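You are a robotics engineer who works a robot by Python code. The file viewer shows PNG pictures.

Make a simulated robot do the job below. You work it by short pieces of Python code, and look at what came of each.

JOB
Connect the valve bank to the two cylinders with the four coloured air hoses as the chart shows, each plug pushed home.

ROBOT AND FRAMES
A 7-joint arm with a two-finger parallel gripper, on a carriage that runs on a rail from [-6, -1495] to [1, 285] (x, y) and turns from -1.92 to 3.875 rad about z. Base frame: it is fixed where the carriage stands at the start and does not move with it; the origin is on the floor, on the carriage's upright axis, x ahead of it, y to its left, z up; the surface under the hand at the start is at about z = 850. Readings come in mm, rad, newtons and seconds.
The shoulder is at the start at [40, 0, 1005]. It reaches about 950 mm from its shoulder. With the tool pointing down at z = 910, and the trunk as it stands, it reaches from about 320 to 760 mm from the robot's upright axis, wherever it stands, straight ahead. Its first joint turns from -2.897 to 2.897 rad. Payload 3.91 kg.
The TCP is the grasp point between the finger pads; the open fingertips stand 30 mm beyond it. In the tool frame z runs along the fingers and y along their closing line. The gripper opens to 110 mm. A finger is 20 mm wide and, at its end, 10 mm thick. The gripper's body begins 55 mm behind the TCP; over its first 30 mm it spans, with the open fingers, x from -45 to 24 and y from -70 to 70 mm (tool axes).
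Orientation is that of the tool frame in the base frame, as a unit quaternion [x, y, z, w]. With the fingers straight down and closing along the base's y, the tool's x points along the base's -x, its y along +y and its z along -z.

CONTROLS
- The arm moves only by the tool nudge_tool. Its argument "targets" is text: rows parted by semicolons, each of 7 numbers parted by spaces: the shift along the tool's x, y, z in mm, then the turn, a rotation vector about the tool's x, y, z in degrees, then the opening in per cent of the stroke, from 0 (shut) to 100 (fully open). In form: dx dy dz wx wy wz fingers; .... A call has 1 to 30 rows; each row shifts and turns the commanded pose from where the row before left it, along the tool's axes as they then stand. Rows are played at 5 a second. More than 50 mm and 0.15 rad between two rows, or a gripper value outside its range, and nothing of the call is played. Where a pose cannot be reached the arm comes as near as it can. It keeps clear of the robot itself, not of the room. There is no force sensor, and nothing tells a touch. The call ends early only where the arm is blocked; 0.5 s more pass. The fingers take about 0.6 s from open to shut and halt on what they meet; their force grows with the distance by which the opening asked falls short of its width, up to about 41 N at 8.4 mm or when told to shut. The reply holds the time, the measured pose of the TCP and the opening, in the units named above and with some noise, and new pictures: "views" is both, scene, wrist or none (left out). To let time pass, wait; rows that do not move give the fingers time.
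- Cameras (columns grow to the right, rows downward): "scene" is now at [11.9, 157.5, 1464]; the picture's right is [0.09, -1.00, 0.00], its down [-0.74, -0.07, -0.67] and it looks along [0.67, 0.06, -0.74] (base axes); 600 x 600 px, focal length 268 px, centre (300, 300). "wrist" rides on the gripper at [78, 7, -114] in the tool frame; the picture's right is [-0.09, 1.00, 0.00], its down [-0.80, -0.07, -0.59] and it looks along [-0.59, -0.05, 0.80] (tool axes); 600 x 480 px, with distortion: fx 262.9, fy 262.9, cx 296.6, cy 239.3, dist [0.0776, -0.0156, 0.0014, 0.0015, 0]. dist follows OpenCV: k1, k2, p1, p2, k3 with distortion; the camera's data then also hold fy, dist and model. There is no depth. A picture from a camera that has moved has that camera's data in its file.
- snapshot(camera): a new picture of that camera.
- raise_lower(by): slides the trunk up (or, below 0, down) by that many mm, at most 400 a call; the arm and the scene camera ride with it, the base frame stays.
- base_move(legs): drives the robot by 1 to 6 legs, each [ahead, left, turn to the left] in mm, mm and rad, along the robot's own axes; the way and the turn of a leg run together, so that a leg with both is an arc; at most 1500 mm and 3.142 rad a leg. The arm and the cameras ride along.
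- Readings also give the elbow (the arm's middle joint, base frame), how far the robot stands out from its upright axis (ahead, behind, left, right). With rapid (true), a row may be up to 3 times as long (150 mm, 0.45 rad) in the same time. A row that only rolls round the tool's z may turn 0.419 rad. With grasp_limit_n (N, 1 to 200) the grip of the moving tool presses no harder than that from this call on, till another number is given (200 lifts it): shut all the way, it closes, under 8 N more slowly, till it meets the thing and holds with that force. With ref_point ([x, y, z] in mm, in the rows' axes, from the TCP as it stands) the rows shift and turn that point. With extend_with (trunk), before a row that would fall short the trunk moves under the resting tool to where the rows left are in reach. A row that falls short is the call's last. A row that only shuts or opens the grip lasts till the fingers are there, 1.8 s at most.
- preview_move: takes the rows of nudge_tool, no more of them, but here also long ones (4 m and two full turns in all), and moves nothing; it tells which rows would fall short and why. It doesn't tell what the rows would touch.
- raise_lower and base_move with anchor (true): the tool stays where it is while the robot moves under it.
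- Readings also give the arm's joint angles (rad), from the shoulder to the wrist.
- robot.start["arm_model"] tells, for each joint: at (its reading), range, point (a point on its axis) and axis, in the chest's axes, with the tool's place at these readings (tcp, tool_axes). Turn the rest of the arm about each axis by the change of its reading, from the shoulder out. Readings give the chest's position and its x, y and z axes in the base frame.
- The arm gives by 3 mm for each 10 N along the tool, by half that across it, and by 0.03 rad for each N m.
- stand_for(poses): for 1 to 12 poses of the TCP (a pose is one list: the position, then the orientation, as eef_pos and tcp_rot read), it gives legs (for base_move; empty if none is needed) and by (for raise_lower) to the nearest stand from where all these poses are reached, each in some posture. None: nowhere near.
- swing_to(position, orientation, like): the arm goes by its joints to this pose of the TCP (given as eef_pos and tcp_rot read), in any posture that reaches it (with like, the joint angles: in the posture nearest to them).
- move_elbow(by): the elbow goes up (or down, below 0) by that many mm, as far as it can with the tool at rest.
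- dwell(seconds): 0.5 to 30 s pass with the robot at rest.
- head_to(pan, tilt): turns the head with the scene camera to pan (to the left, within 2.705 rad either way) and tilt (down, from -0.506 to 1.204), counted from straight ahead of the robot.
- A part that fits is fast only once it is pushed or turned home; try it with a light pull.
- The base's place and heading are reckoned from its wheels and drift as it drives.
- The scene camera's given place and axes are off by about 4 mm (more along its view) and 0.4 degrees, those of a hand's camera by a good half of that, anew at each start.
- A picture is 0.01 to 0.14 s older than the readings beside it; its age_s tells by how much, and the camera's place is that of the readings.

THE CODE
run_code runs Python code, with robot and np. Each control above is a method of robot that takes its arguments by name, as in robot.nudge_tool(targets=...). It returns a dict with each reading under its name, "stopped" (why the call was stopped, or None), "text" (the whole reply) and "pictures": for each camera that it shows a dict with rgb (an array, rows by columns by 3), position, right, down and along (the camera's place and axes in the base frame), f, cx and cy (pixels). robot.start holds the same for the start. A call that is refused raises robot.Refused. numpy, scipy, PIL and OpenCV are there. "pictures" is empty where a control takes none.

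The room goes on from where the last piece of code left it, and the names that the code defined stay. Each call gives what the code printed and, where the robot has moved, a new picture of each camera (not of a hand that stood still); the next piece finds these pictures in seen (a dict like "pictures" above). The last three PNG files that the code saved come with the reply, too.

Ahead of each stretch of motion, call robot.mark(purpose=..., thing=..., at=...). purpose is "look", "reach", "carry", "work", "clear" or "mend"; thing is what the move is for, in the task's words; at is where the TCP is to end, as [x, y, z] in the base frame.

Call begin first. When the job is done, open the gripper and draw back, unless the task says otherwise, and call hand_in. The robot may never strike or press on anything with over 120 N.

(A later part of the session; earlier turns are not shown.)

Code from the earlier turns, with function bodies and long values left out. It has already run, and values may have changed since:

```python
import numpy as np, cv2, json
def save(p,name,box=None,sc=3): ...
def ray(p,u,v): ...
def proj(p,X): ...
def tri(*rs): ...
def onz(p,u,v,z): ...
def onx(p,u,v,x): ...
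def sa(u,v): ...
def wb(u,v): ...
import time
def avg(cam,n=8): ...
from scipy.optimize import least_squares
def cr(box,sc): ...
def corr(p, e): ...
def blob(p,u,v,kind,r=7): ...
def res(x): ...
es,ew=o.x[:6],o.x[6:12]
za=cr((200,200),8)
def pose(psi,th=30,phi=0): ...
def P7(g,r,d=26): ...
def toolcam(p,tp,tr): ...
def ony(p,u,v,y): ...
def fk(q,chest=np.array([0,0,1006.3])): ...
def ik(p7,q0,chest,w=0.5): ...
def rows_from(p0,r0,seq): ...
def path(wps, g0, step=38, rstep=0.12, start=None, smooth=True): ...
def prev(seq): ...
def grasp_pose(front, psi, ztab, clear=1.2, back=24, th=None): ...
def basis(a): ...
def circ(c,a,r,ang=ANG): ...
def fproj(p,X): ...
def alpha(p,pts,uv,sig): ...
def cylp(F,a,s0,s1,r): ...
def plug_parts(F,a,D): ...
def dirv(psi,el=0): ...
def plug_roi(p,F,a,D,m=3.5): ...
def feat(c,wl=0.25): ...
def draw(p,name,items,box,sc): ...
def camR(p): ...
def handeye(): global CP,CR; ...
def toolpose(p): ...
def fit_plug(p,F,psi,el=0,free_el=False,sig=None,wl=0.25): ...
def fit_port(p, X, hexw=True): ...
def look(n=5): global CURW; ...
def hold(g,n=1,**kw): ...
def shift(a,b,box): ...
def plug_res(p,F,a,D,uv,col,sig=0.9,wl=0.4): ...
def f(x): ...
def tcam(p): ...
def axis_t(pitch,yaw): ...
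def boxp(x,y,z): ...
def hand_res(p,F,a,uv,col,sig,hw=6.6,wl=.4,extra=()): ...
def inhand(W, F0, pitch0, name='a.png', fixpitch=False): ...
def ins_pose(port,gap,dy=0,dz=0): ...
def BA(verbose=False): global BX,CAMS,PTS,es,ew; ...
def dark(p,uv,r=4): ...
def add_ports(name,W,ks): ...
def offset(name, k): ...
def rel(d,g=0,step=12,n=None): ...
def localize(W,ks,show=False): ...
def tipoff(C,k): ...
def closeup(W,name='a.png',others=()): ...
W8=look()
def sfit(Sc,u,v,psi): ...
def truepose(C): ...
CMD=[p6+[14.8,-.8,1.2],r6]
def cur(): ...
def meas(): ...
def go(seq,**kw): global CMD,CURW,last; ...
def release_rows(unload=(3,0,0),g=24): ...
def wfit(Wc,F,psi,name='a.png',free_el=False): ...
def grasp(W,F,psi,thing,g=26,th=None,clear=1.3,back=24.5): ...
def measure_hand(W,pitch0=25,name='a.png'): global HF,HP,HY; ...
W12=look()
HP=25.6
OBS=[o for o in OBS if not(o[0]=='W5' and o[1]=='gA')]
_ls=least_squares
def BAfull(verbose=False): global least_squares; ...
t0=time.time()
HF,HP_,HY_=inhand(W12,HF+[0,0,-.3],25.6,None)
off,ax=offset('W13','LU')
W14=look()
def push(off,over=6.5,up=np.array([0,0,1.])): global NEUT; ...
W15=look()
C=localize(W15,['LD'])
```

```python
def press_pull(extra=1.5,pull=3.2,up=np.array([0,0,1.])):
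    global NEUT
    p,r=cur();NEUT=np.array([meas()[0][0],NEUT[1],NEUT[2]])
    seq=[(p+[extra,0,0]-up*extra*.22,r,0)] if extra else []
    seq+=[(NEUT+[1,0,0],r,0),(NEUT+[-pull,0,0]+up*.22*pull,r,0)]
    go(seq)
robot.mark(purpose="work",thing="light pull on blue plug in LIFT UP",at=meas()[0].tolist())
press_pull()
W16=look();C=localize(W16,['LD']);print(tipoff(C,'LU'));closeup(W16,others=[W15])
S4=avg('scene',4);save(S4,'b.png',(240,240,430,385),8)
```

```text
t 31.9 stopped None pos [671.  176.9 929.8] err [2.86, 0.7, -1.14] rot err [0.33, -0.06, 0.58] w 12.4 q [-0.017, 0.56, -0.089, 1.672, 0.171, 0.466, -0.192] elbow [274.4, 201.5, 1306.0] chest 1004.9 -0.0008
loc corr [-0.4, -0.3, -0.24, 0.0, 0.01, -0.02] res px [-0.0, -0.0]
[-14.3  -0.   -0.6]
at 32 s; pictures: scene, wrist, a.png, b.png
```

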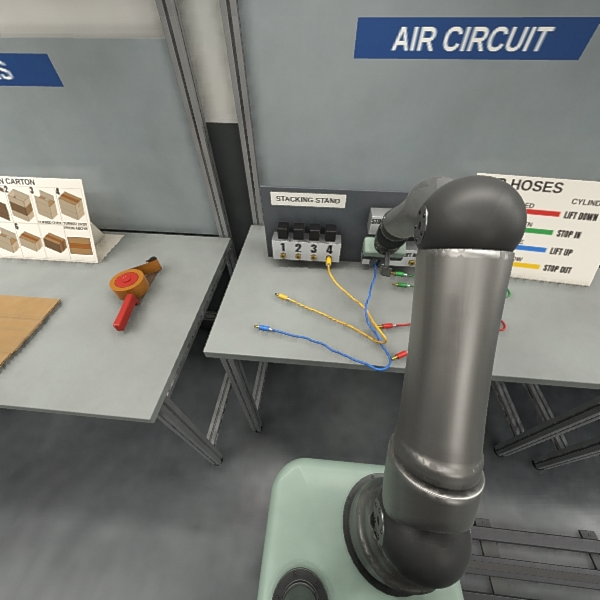

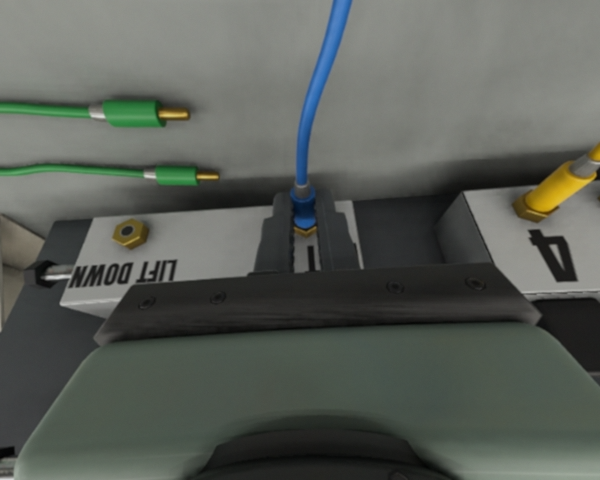

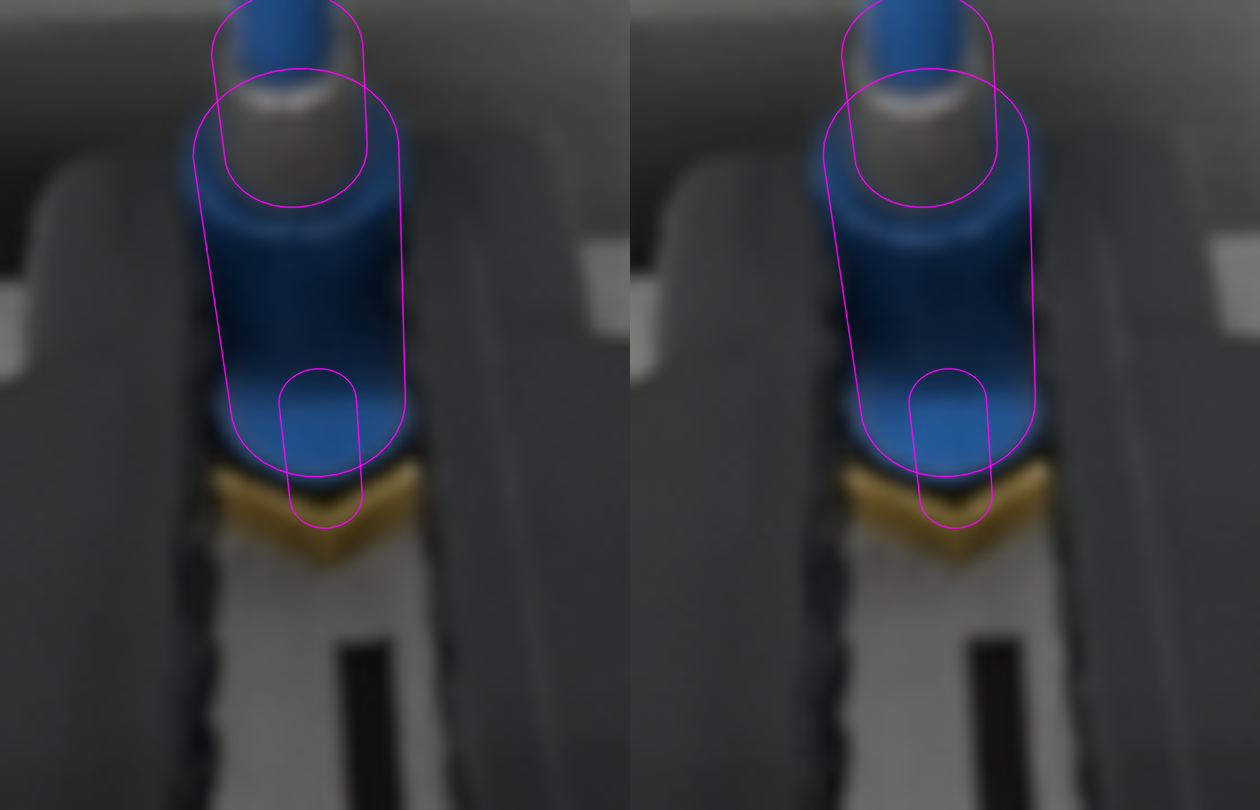

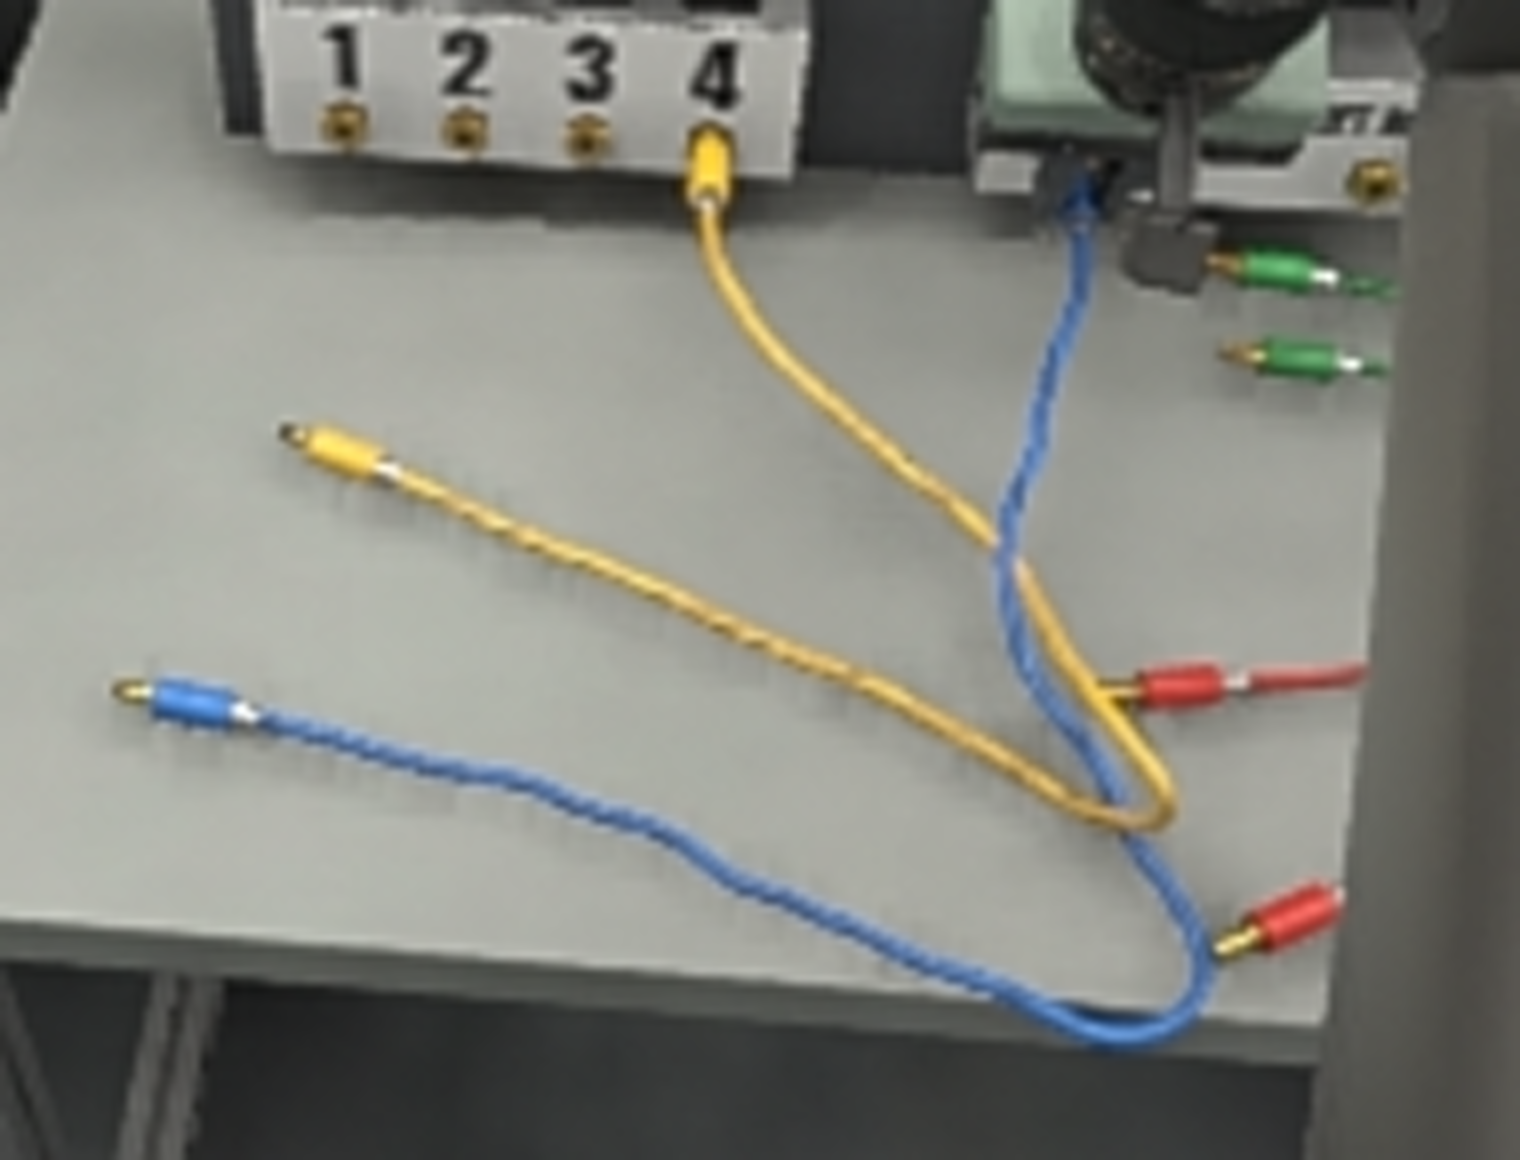

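```python
S4c=corr(S4,es);s4=cr((240,240),8)
Fy,psiy=sfit(S4c,*s4(340,452),63);print(Fy,psiy);print(sfit(S4c,*s4(190,703),80))
def approach(F,psi,vias,thing,done,unload=None,th=None,h=55):
    gp,gr=grasp_pose(F,psi,850.3,back=24.5,th=th);pre=gp+[0,0,h]-12*dirv(psi)
    p,r=cur();un=(NEUT-p) if unload is None else np.array(unload)
    rows,st=release_rows(un);up=-st[1].apply([0,0,1.]);out=st[0]+up*34
    seq=path([(out,st[1],25)]+vias+[(pre,gr,28)],24,start=st,step=34,rstep=.125)
    t=robot.preview_move(targets=rows_from(*cur(),rows+seq))['text'];print(len(seq),t)
    if 'every row' not in t: return
    robot.mark(purpose="clear",thing=done,at=out.tolist());go(rows)
    robot.mark(purpose="reach",thing=thing,at=gp.tolist());go(seq)
approach(Fy,psiy,[(np.array([590,290,1000.]),pose(25,25),28)],"yellow hose second plug","blue hose plug in LIFT UP")
W17=look();Fy,psiy,_=wfit(corr(W17,ew),Fy,psiy)
```

```text
[566.7 467.2 856.9] 67.02439825015423
(array([443.9, 507.1, 856.9]), np.float64(80.2057084116354))
13 every row is in reach
t 32.6 stopped None pos [670.6 175.3 929. ] err [-0.77, -0.86, -1.22] rot err [0.23, -0.12, 0.05] w 26.5 q [-0.021, 0.565, -0.093, 1.672, 0.171, 0.463, -0.183] elbow [278.1, 200.7, 1303.6] chest 1005.3 0.0001
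t 36.2 stopped None pos [550.4 430.4 939.1] err [-0.7, 0.1, 1.18] rot err [-0.03, -0.15, 0.04] w 30.5 q [0.016, 0.485, 0.41, 1.824, 0.246, 0.583, -1.03] elbow [251.0, 211.4, 1323.5] chest 1005.3 -0.0001
plug [568.  470.3 857.3] 67.4 -0.0
at 36 s; pictures: scene, wrist, a.png
```

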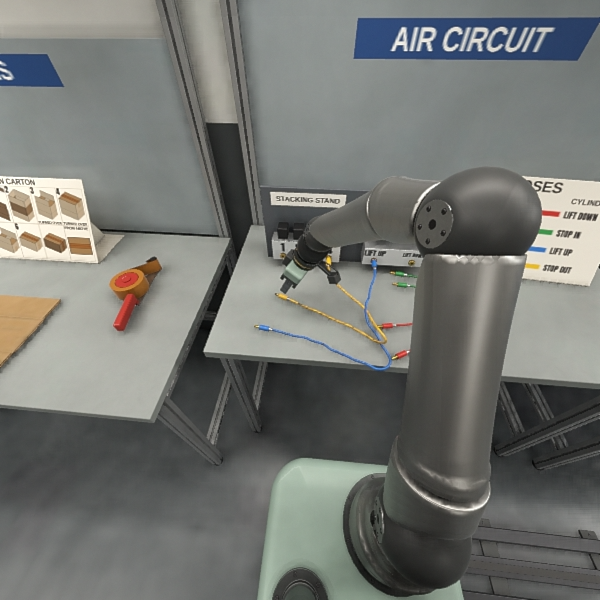

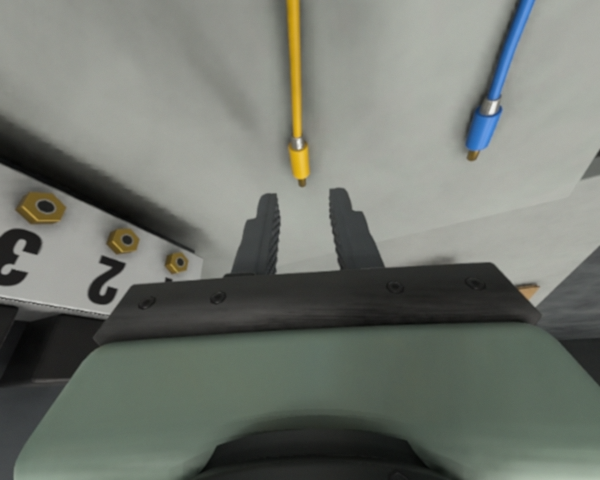

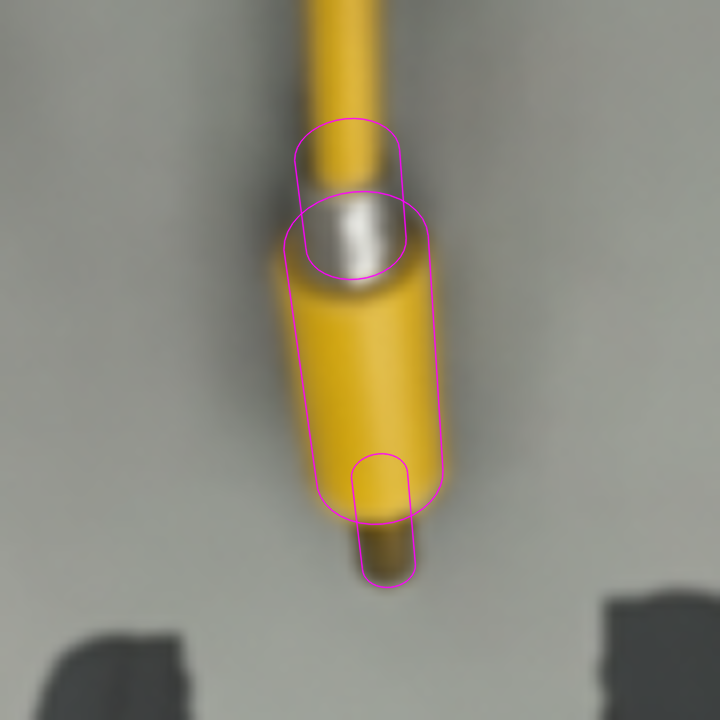

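```python
add_ports('W17',W17,['p1','p2','p3'])
grasp(W17,Fy,psiy,"yellow hose second plug")
W18=look();measure_hand(W18)
for k,uv in{'SO':za(903,217),'SI':za(1176,229)}.items():
    pc=CAMS['S0'];q=fit_port(pc,onx(pc,*uv,699));OBS.append(('S0',k,q,.3));PTS[k]=onx(pc,*q,699);print(k,PTS[k])
draw(corr(W8,ew),'b.png',[circ(PTS['SO'],np.array([1.,0,0]),3.7)],(0,390,90,480),8)
draw(CAMS['S1'],'c.png',[PTS['SO'][None],PTS['LU'][None]],(350,195,420,275),10);
```

```text
p1 [179.9 261.6] [1.71, 0.58]
p2 [126.8 239.5] [2.01, 0.79]
p3 [ 45.6 206.1] [2.58, 1.19]
t 38.0 stopped None pos [557.3 443.9 883.4] err [-1.23, -0.04, 0.96] rot err [-0.06, 0.04, -0.01] w 12.4 q [-0.019, 0.602, 0.4, 1.82, 0.223, 0.473, -1.037] elbow [283.2, 219.9, 1301.0] chest 1005.3 0.0
in hand F [-14.23, 0.2, 35.13] tip [-27.06, 0.15, 41.21] pitch 25.3 yaw -0.2 slide -0.37
SO [ 699.   178.4 1019. ]
SI [ 699.    78.4 1018.8]
at 38 s; pictures: scene, wrist, a.png, b.png, c.png
```

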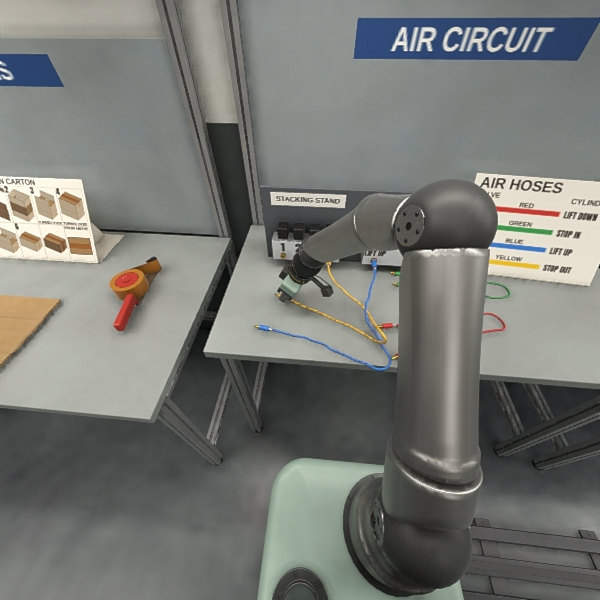

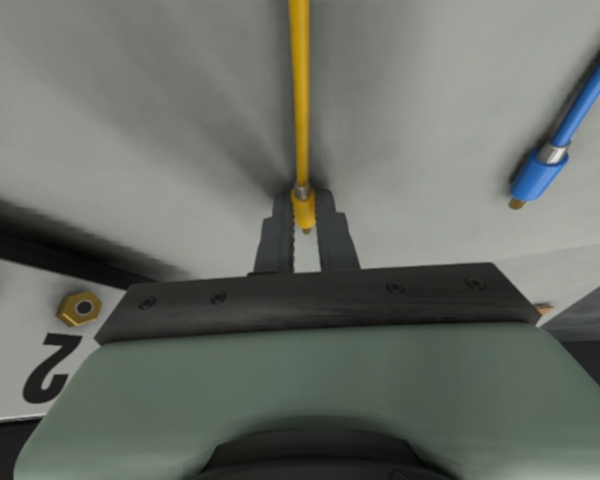

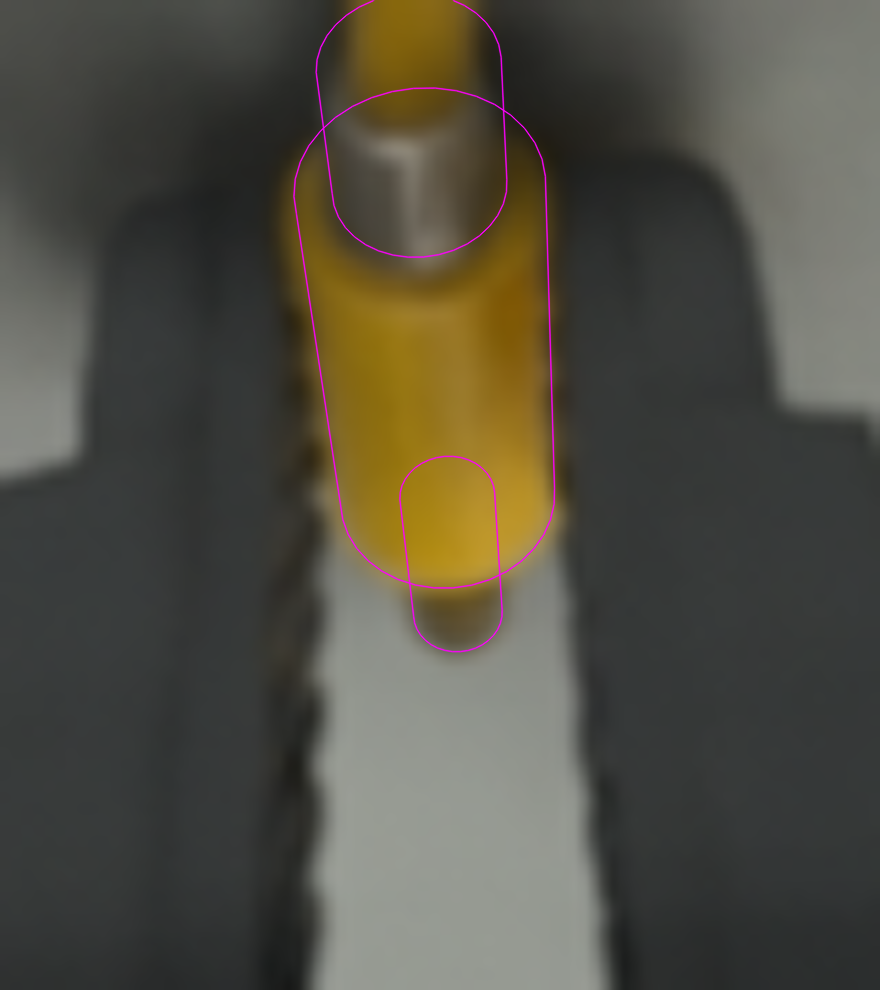

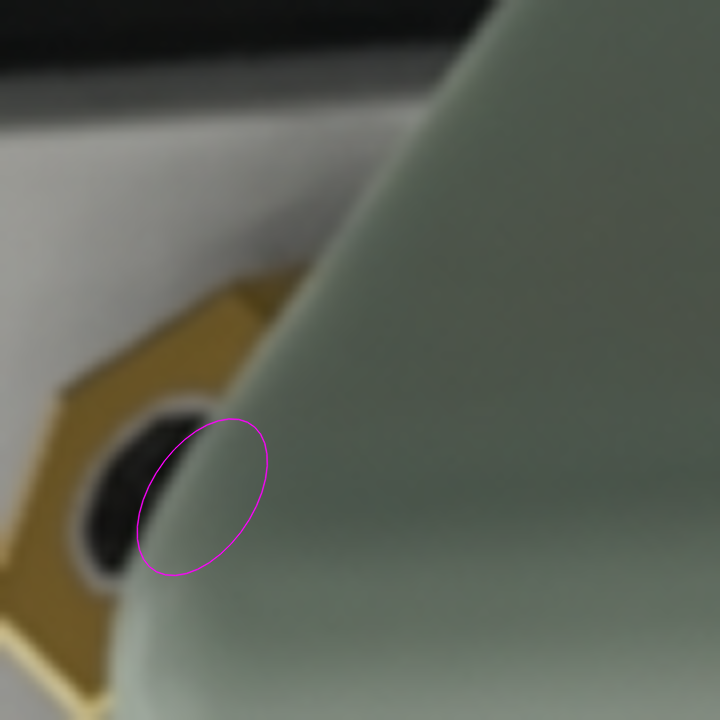

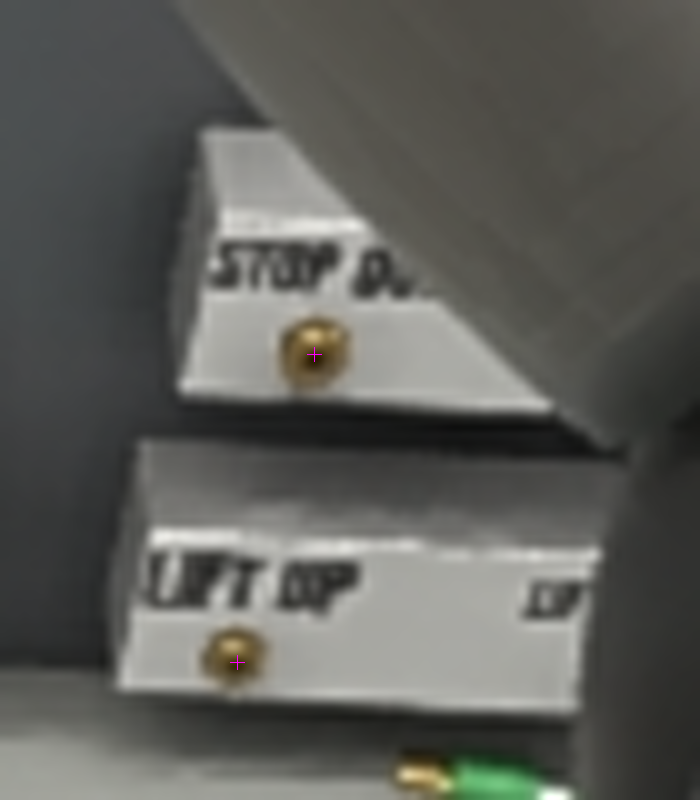

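```python
PTS['SO']=np.array([699.,177.6,1018.3]);PTS['SI']=np.array([698.6,77.6,1018.3])
add_ports('W18',W18,['p2'])
ip,ir=ins_pose(PTS['SO'],25)
p0,r0=cur()
seq=path([(p0+[3,-4,35],pose(65,25),0),(np.array([580,370,1000.]),pose(45,25),0),(np.array([595,260,1048.]),pose(18,25),0),(np.array([608,192,1046.]),pose(3,25),0),(ip,ir,0)],0,step=26,rstep=.11);prev(seq)
robot.mark(purpose="carry",thing="yellow hose plug to STOP OUT",at=ip.tolist())
go(seq)
W19=look()
closeup(W19,others=[W18])
draw(corr(W19,ew),'b.png',[PTS[k][None] for k in('p1','p2','p3','LD','SO','SI')],(0,0,600,300),2.5);
```

```text
p2 [ 84.  307.1] [2.03, 1.33]
16 every row is in reach
t 41.6 stopped None pos [ 632.2  173.8 1044.1] err [0.27, -3.54, 0.19] rot err [-0.07, -0.04, 0.14] w 12.3 q [-0.003, 0.34, -0.07, 1.679, 0.077, 0.682, -0.108] elbow [202.4, 199.5, 1349.8] chest 1005.3 0.0
at 42 s; pictures: scene, wrist, a.png, b.png
```

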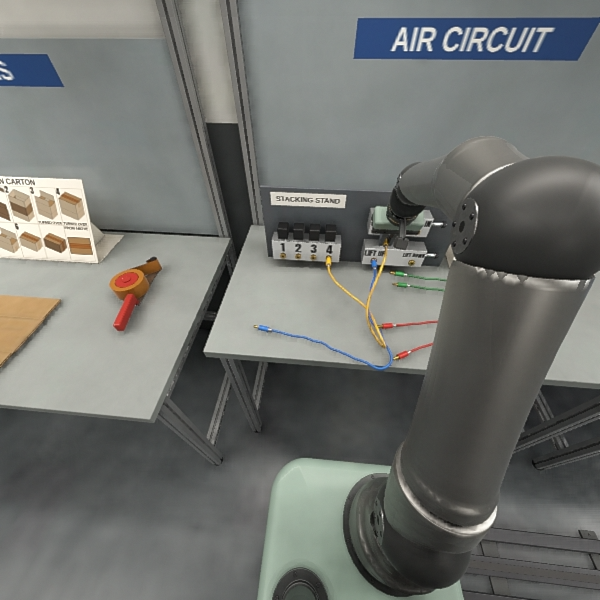

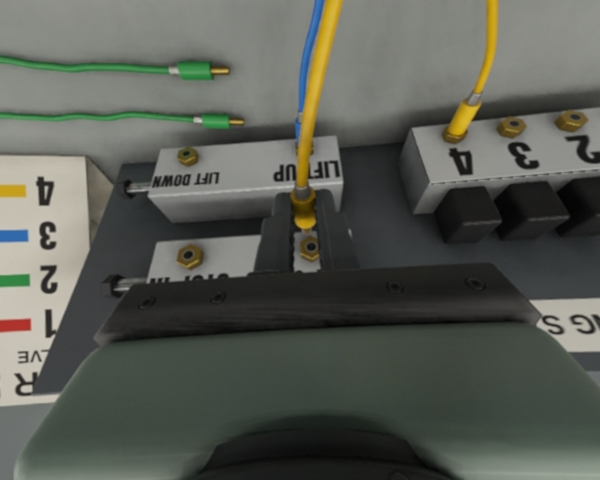

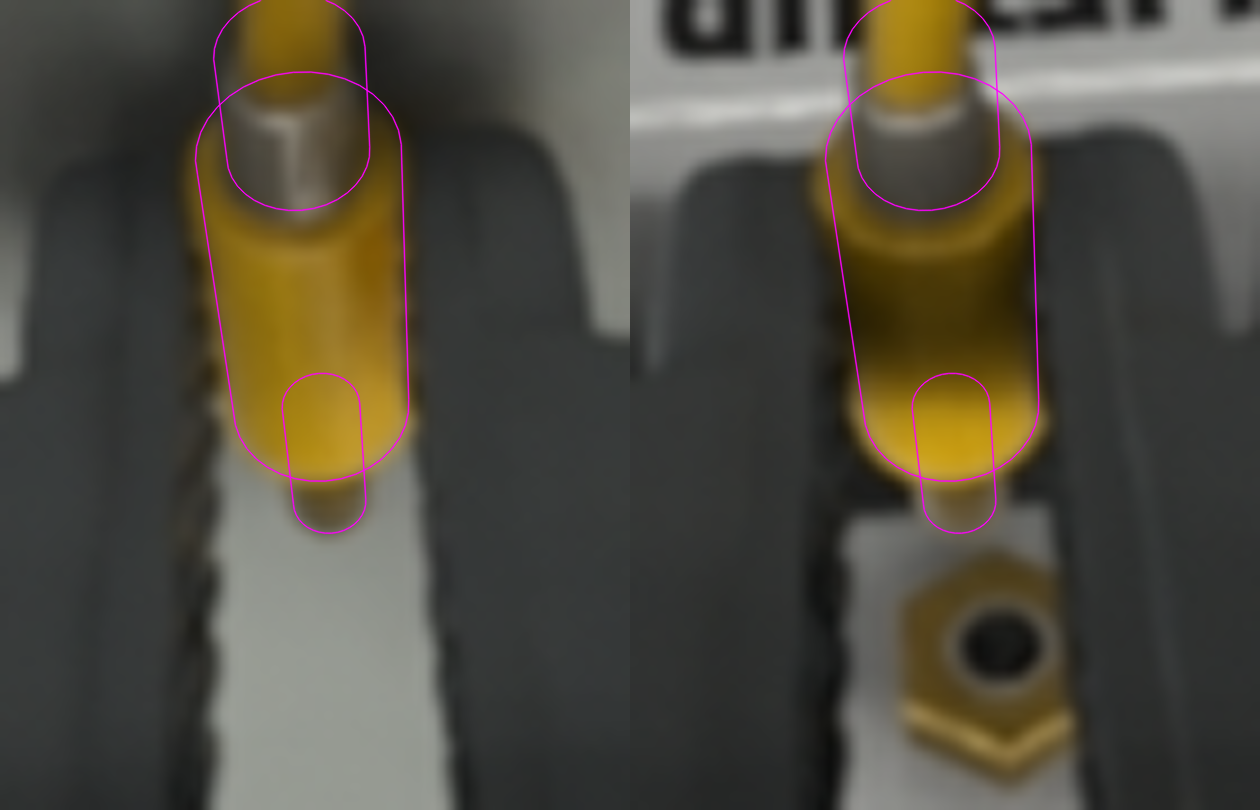

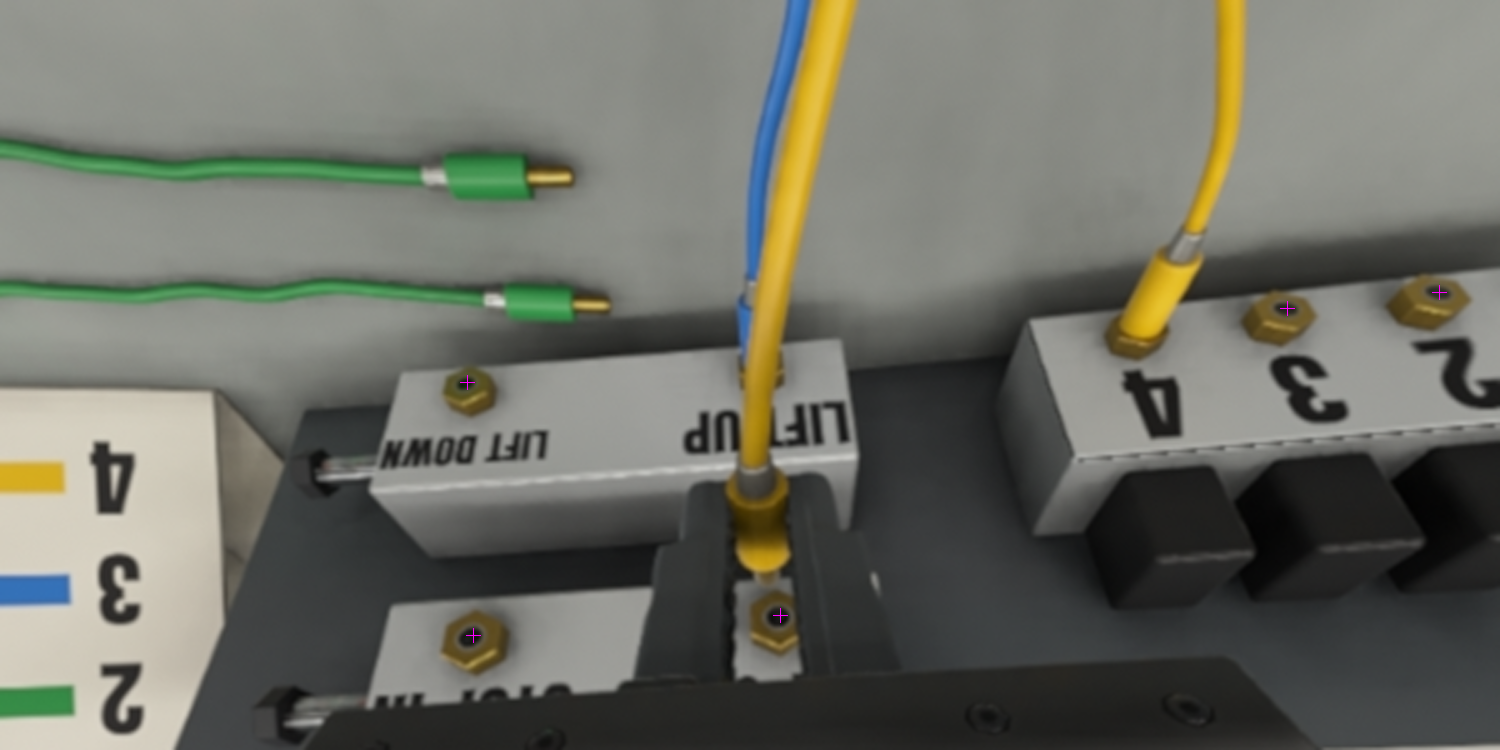

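```python
add_ports('W19',W19,['p2','p3','LD','SO','SI'])
OBSu=[o for o in OBS if o[1] in('SO','SI')];OBS=[o for o in OBS if o[1] not in('SO','SI')]
handeye();BAfull()
C=CAMS['W19']
for v,k,uv,_ in OBSu:
    x=PTS['LU'][0] if k=='SO' else PTS['LU'][0]*1/6+PTS['LD'][0]*5/6
    X=onx(CAMS[v],*uv,x);print(v,k,np.round(X,2).tolist())
    if v=='W19':PTS[k]=X
HF,HP_,HY=inhand(W18,HF,HP,None)
print(tipoff(C,'SO'),truepose(C)[0]-cur()[0])
```

```text
p2 [574.8 116.5] [-0.66, -0.02]
p3 [513.9 123.1] [-0.7, 0.14]
LD [185.7 153. ] [-0.73, 0.33]
SO [310.8 246.3] [-0.85, 0.74]
SI [187.7 254.4] [-1.07, 0.68]
cost 53.1 n 149 ew [-3.92, -0.58, -2.62, 0.29, -0.05, 0.11] [0.23, 0.46, 0.54, 0.08, 0.07, 0.06]
last view corr [0.01, 0.39, -0.03, 0.04, 0.0, 0.0]
LD [697.92, 57.09, 903.72] [0.76, 0.56, 0.7] [('W1', [-0.4, -0.8])]
LU [698.59, 177.26, 903.73] [0.69, 0.38, 0.7] []
p1 [700.25, 473.22, 904.04] [0.6, 0.45, 0.64] []
p2 [699.9, 422.97, 904.04] [0.57, 0.39, 0.64] []
p3 [699.56, 372.72, 904.03] [0.56, 0.35, 0.64] []
p4 [699.21, 322.49, 904.03] [0.58, 0.34, 0.64] []
yA [544.01, 444.98, 857.88] [0.59, 0.42, 0.79] []
S0 SO [698.59, 178.14, 1019.37]
S0 SI [698.03, 78.14, 1019.55]
W19 SO [698.59, 177.09, 1019.09]
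W19 SI [698.03, 76.98, 1019.01]
in hand F [-14.42, 0.19, 35.16] tip [-27.28, 0.15, 41.2] pitch 25.2 yaw -0.2 slide 0.19
[24.9  2.6  0.7] [-0.5 -3.2  0. ]
at 42 s; pictures: none, as the robot has not moved
```

```python
ZP=857.8
up=cur()[1].inv().apply([0,0,1.]);HF,HP_,HY=inhand(W18,HF+.5*up,HP,None)
off=tipoff(C,'SO');print(off)
robot.mark(purpose="work",thing="yellow hose plug into STOP OUT",at=(cur()[0]+off+[14,0,0]).tolist())
go(rel([off[0]-4.8,1.2,off[2]],step=7))
W20=look();C=localize(W20,['SI','LD','p3','p2']);print(tipoff(C,'SO'),truepose(C)[0]-cur()[0]);closeup(W20)
draw(C,'b.png',[circ(PTS['SO'],np.array([1.,0,0]),3.7)],(270,175,340,265),9);
```

```text
in hand F [-13.88, 0.21, 34.36] tip [-26.71, 0.16, 40.44] pitch 25.4 yaw -0.2 slide -0.84
[25.7  2.6  0.2]
t 42.6 stopped None pos [ 652.3  175.6 1044.9] err [-0.49, -2.9, 0.74] rot err [0.01, -0.11, 0.23] w 12.3 q [-0.005, 0.391, -0.07, 1.599, 0.077, 0.71, -0.103] elbow [216.8, 196.4, 1344.1] chest 1005.3 -0.0002
loc corr [0.23, -0.78, -0.35, -0.06, 0.02, -0.08] res px [0.0, 0.0, -0.0, -0.0, 0.0, -0.0, -0.1, 0.0]
[ 4.8  1.4 -0.4] [-0.6 -3.2  0.4]
at 43 s; pictures: scene, wrist, a.png, b.png
```

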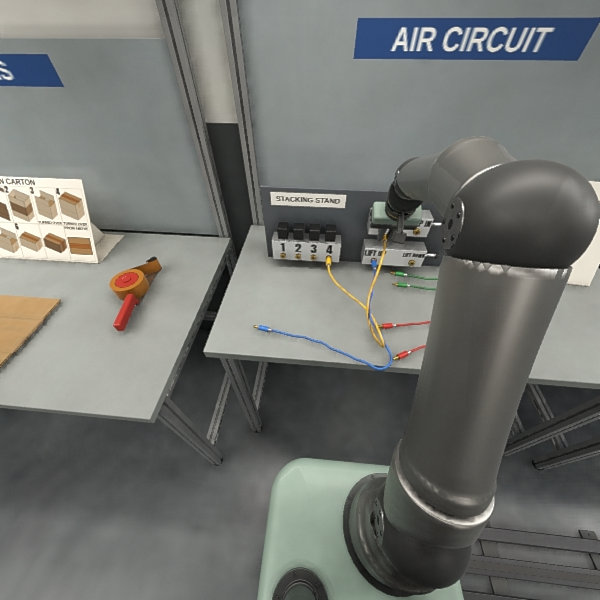

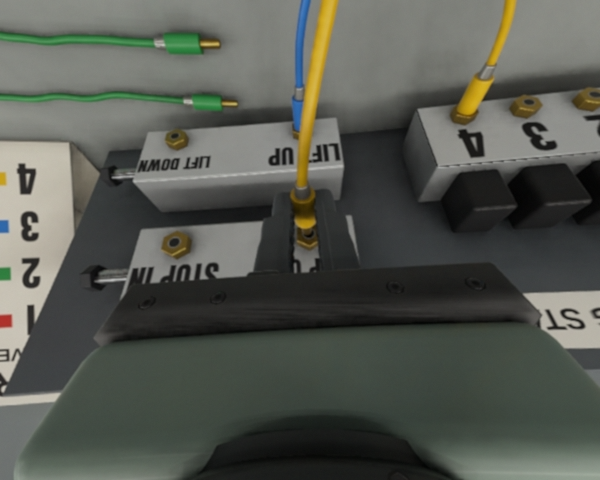

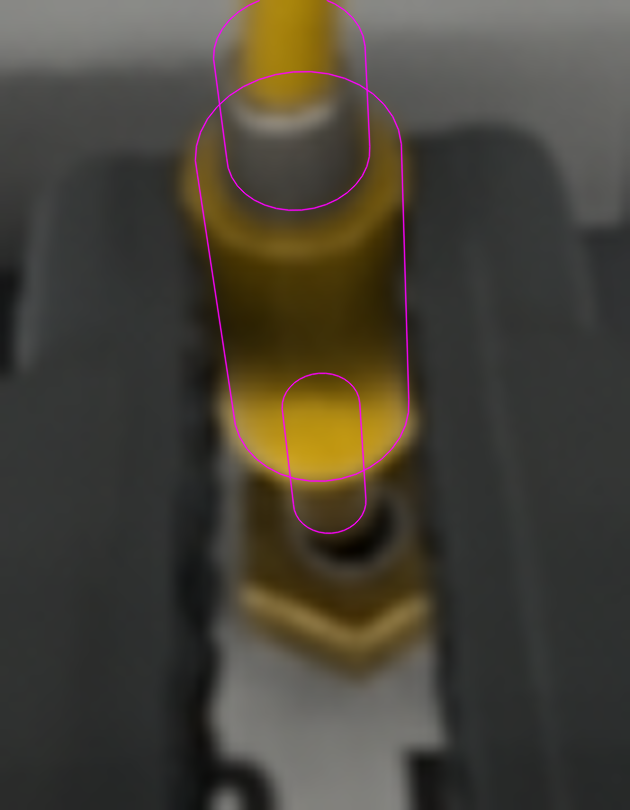

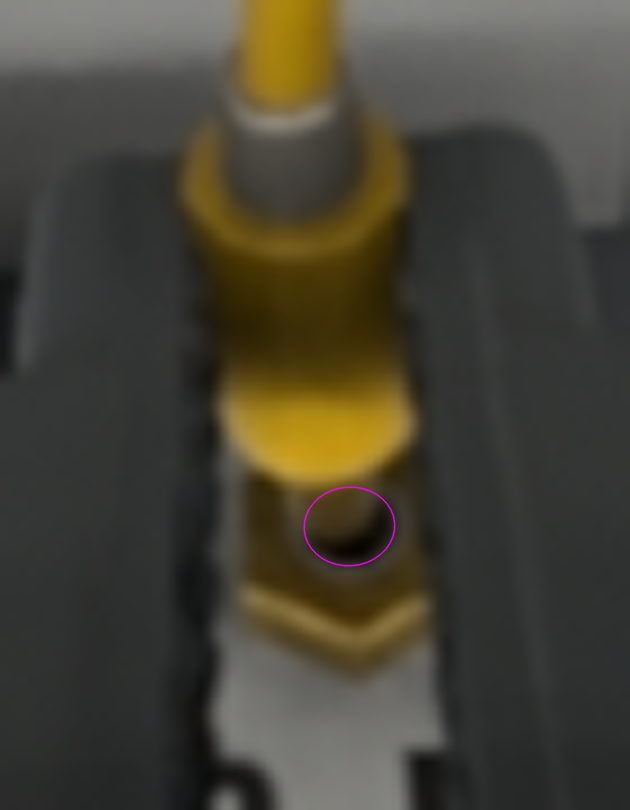

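```python
OFFS=truepose(C)[0]-cur()[0]
push(np.array([4.8,1.4,-.3]),over=7.5)
W21=look();C=localize(W21,['SI','LD','p3']);print(tipoff(C,'SO'),truepose(C)[0]-OFFS-NEUT);closeup(W21,others=[W20])
```

```text
t 44.7 stopped None pos [ 670.8  176.9 1046.4] err [-7.96, -2.99, 4.22] rot err [-0.24, 0.6, -0.34] w 12.3 q [-0.016, 0.45, -0.075, 1.506, 0.066, 0.757, -0.08] elbow [240.8, 199.4, 1330.4] chest 1005.0 0.0019
loc corr [1.51, 0.21, -1.05, -0.03, -0.01, 0.04] res px [-0.0, 0.0, 0.1, -0.0, -0.0, -0.0]
[-13.8   0.   -0.8] [0.5 0.4 1.2]
at 45 s; pictures: scene, wrist, a.png
```

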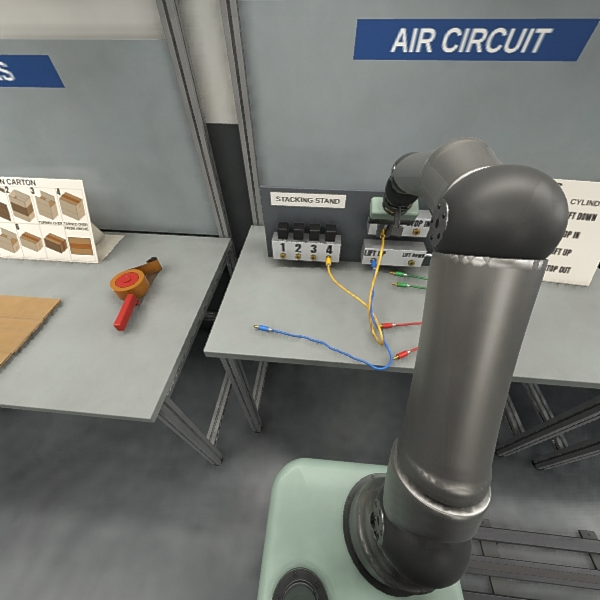

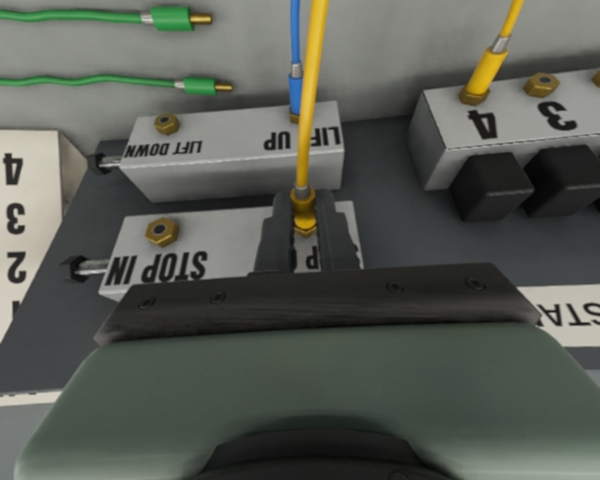

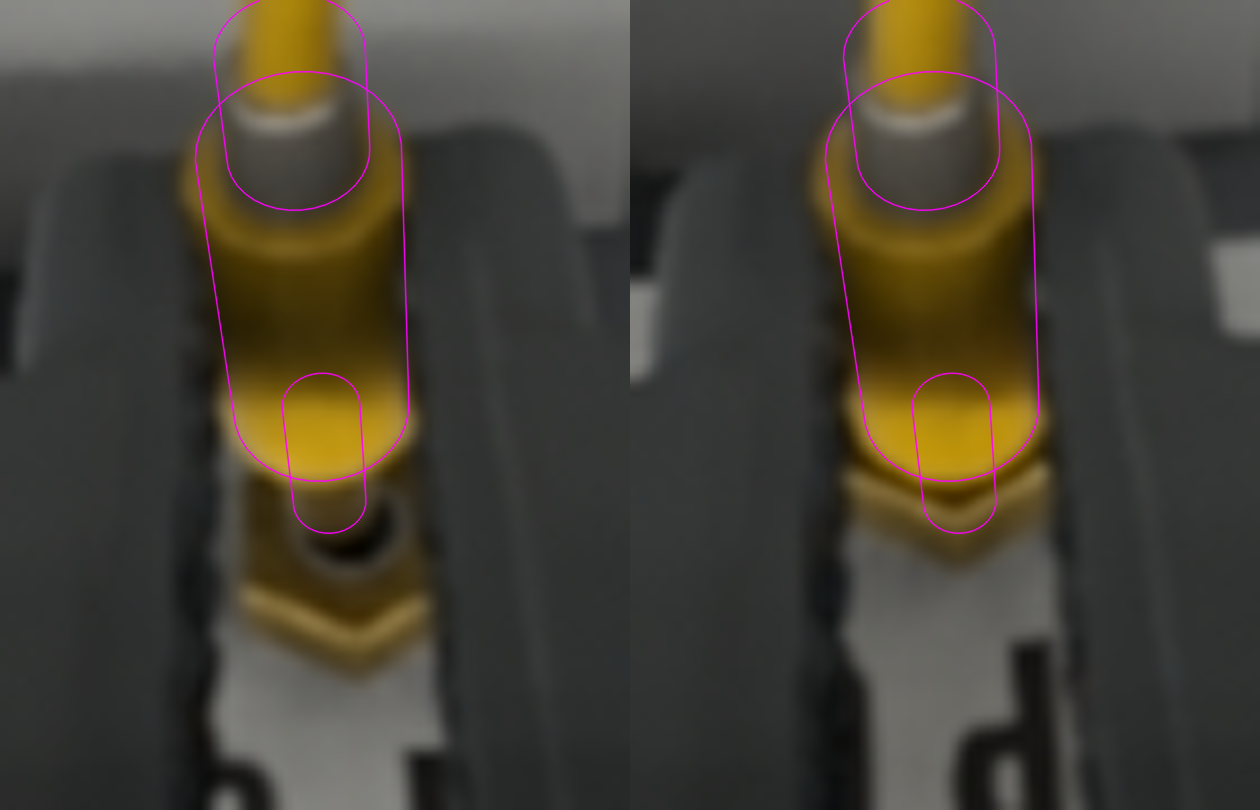

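```python
def pull(corrv,d=3.2,up=np.array([0,0,1.])):
    global NEUT
    NEUT=NEUT+np.array(corrv);r=cur()[1]
    go([(NEUT+[1,0,0],r,0),(NEUT+[-d,0,0]+up*.22*d,r,0)])
robot.mark(purpose="work",thing="light pull on yellow plug in STOP OUT",at=meas()[0].tolist())
pull([.4,.3,.9])
W22=look();C=localize(W22,['SI','LD','p3']);print(tipoff(C,'SO'));closeup(W22,others=[W21])
S5=avg('scene',4);save(S5,'b.png',(240,225,430,385),7);S5c=corr(S5,es)
Fb,psib=sfit(S5c,*s4(190,703),80);print(Fb,psib)
```

```text
t 45.4 stopped None pos [ 670.6  176.9 1045.1] err [2.18, -3.29, -0.32] rot err [-0.29, -0.27, -0.31] w 12.3 q [-0.016, 0.435, -0.075, 1.531, 0.066, 0.73, -0.08] elbow [234.8, 198.5, 1331.6] chest 1004.3 -0.0006
loc corr [0.93, 0.32, 0.49, -0.04, -0.01, 0.02] res px [0.0, 0.1, 0.0, -0.0, -0.0, -0.0]
[-13.7   0.1  -0.9]
[442.5 508.4 856.9] 79.40585346120008
at 45 s; pictures: scene, wrist, a.png, b.png
```

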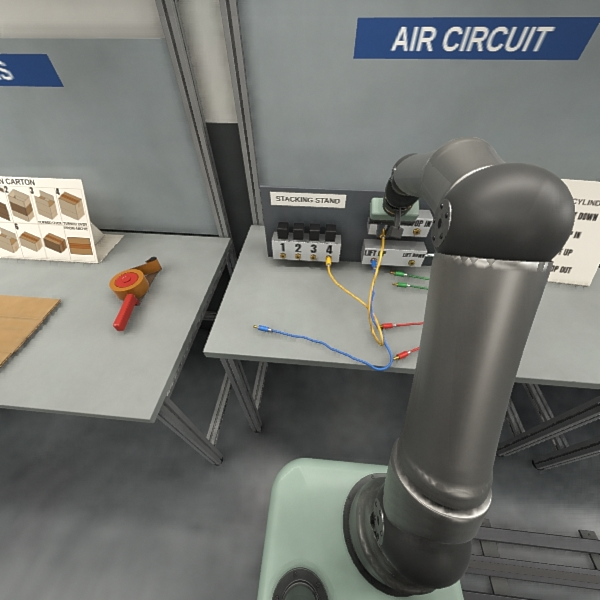

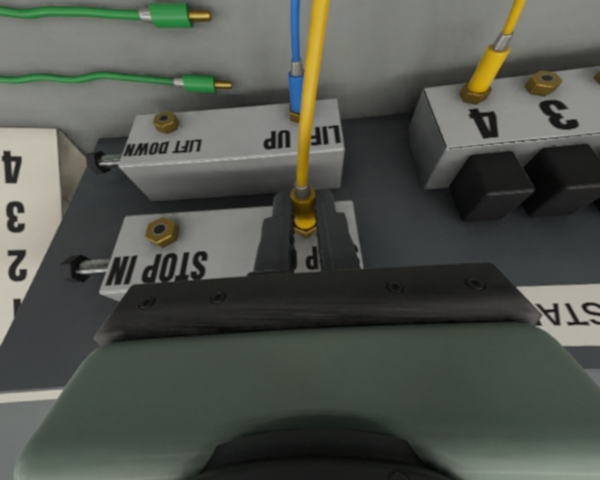

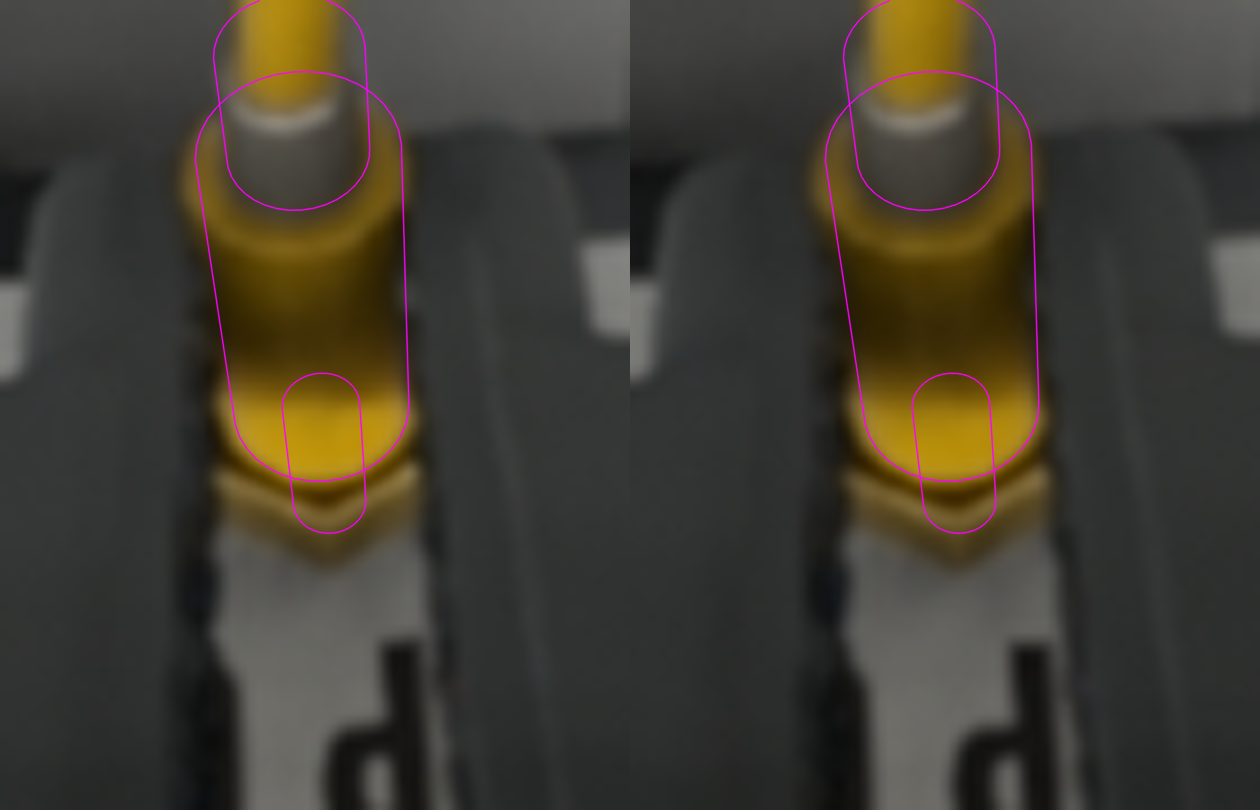

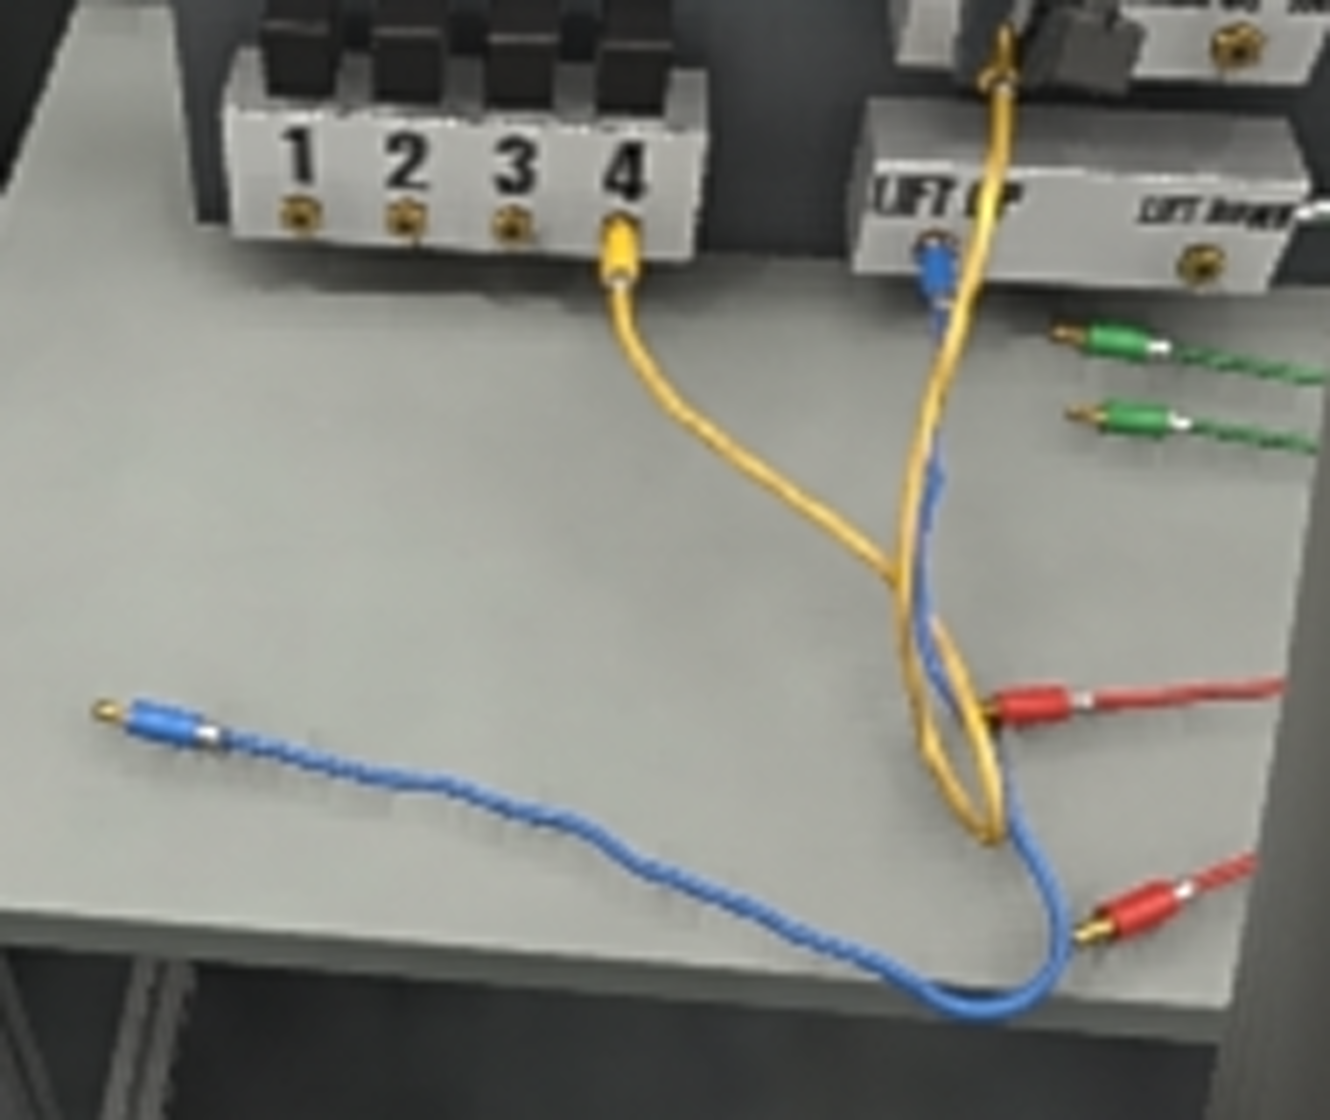

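```python
CMD[0]=CMD[0]+OFFS;NEUT=NEUT+OFFS
approach(Fb,psib,[(np.array([570,310,1075.]),pose(28,25),28),(np.array([465,440,990.]),pose(68,25),28)],"blue hose second plug","yellow hose plug in STOP OUT")
W23=look();Fb,psib,_=wfit(corr(W23,ew),Fb,psib)
```

```text
16 every row is in reach
t 46.2 stopped None pos [ 671.7  179.9 1046.2] err [0.62, 2.87, 1.12] rot err [0.13, 0.24, 0.05] w 26.5 q [-0.01, 0.442, -0.068, 1.515, 0.075, 0.749, -0.089] elbow [240.3, 195.2, 1334.7] chest 1004.4 0.0
t 49.7 stopped None pos [432.6 471.7 939.5] err [-2.53, 2.76, 1.54] rot err [-0.2, -0.06, 0.08] w 30.3 q [-0.072, 0.314, 0.447, 2.089, 0.412, 0.529, -1.237] elbow [184.8, 226.3, 1354.2] chest 1004.6 0.0
plug [441.9 510.1 857.8] 80.4 -0.0
at 50 s; pictures: scene, wrist, a.png
```

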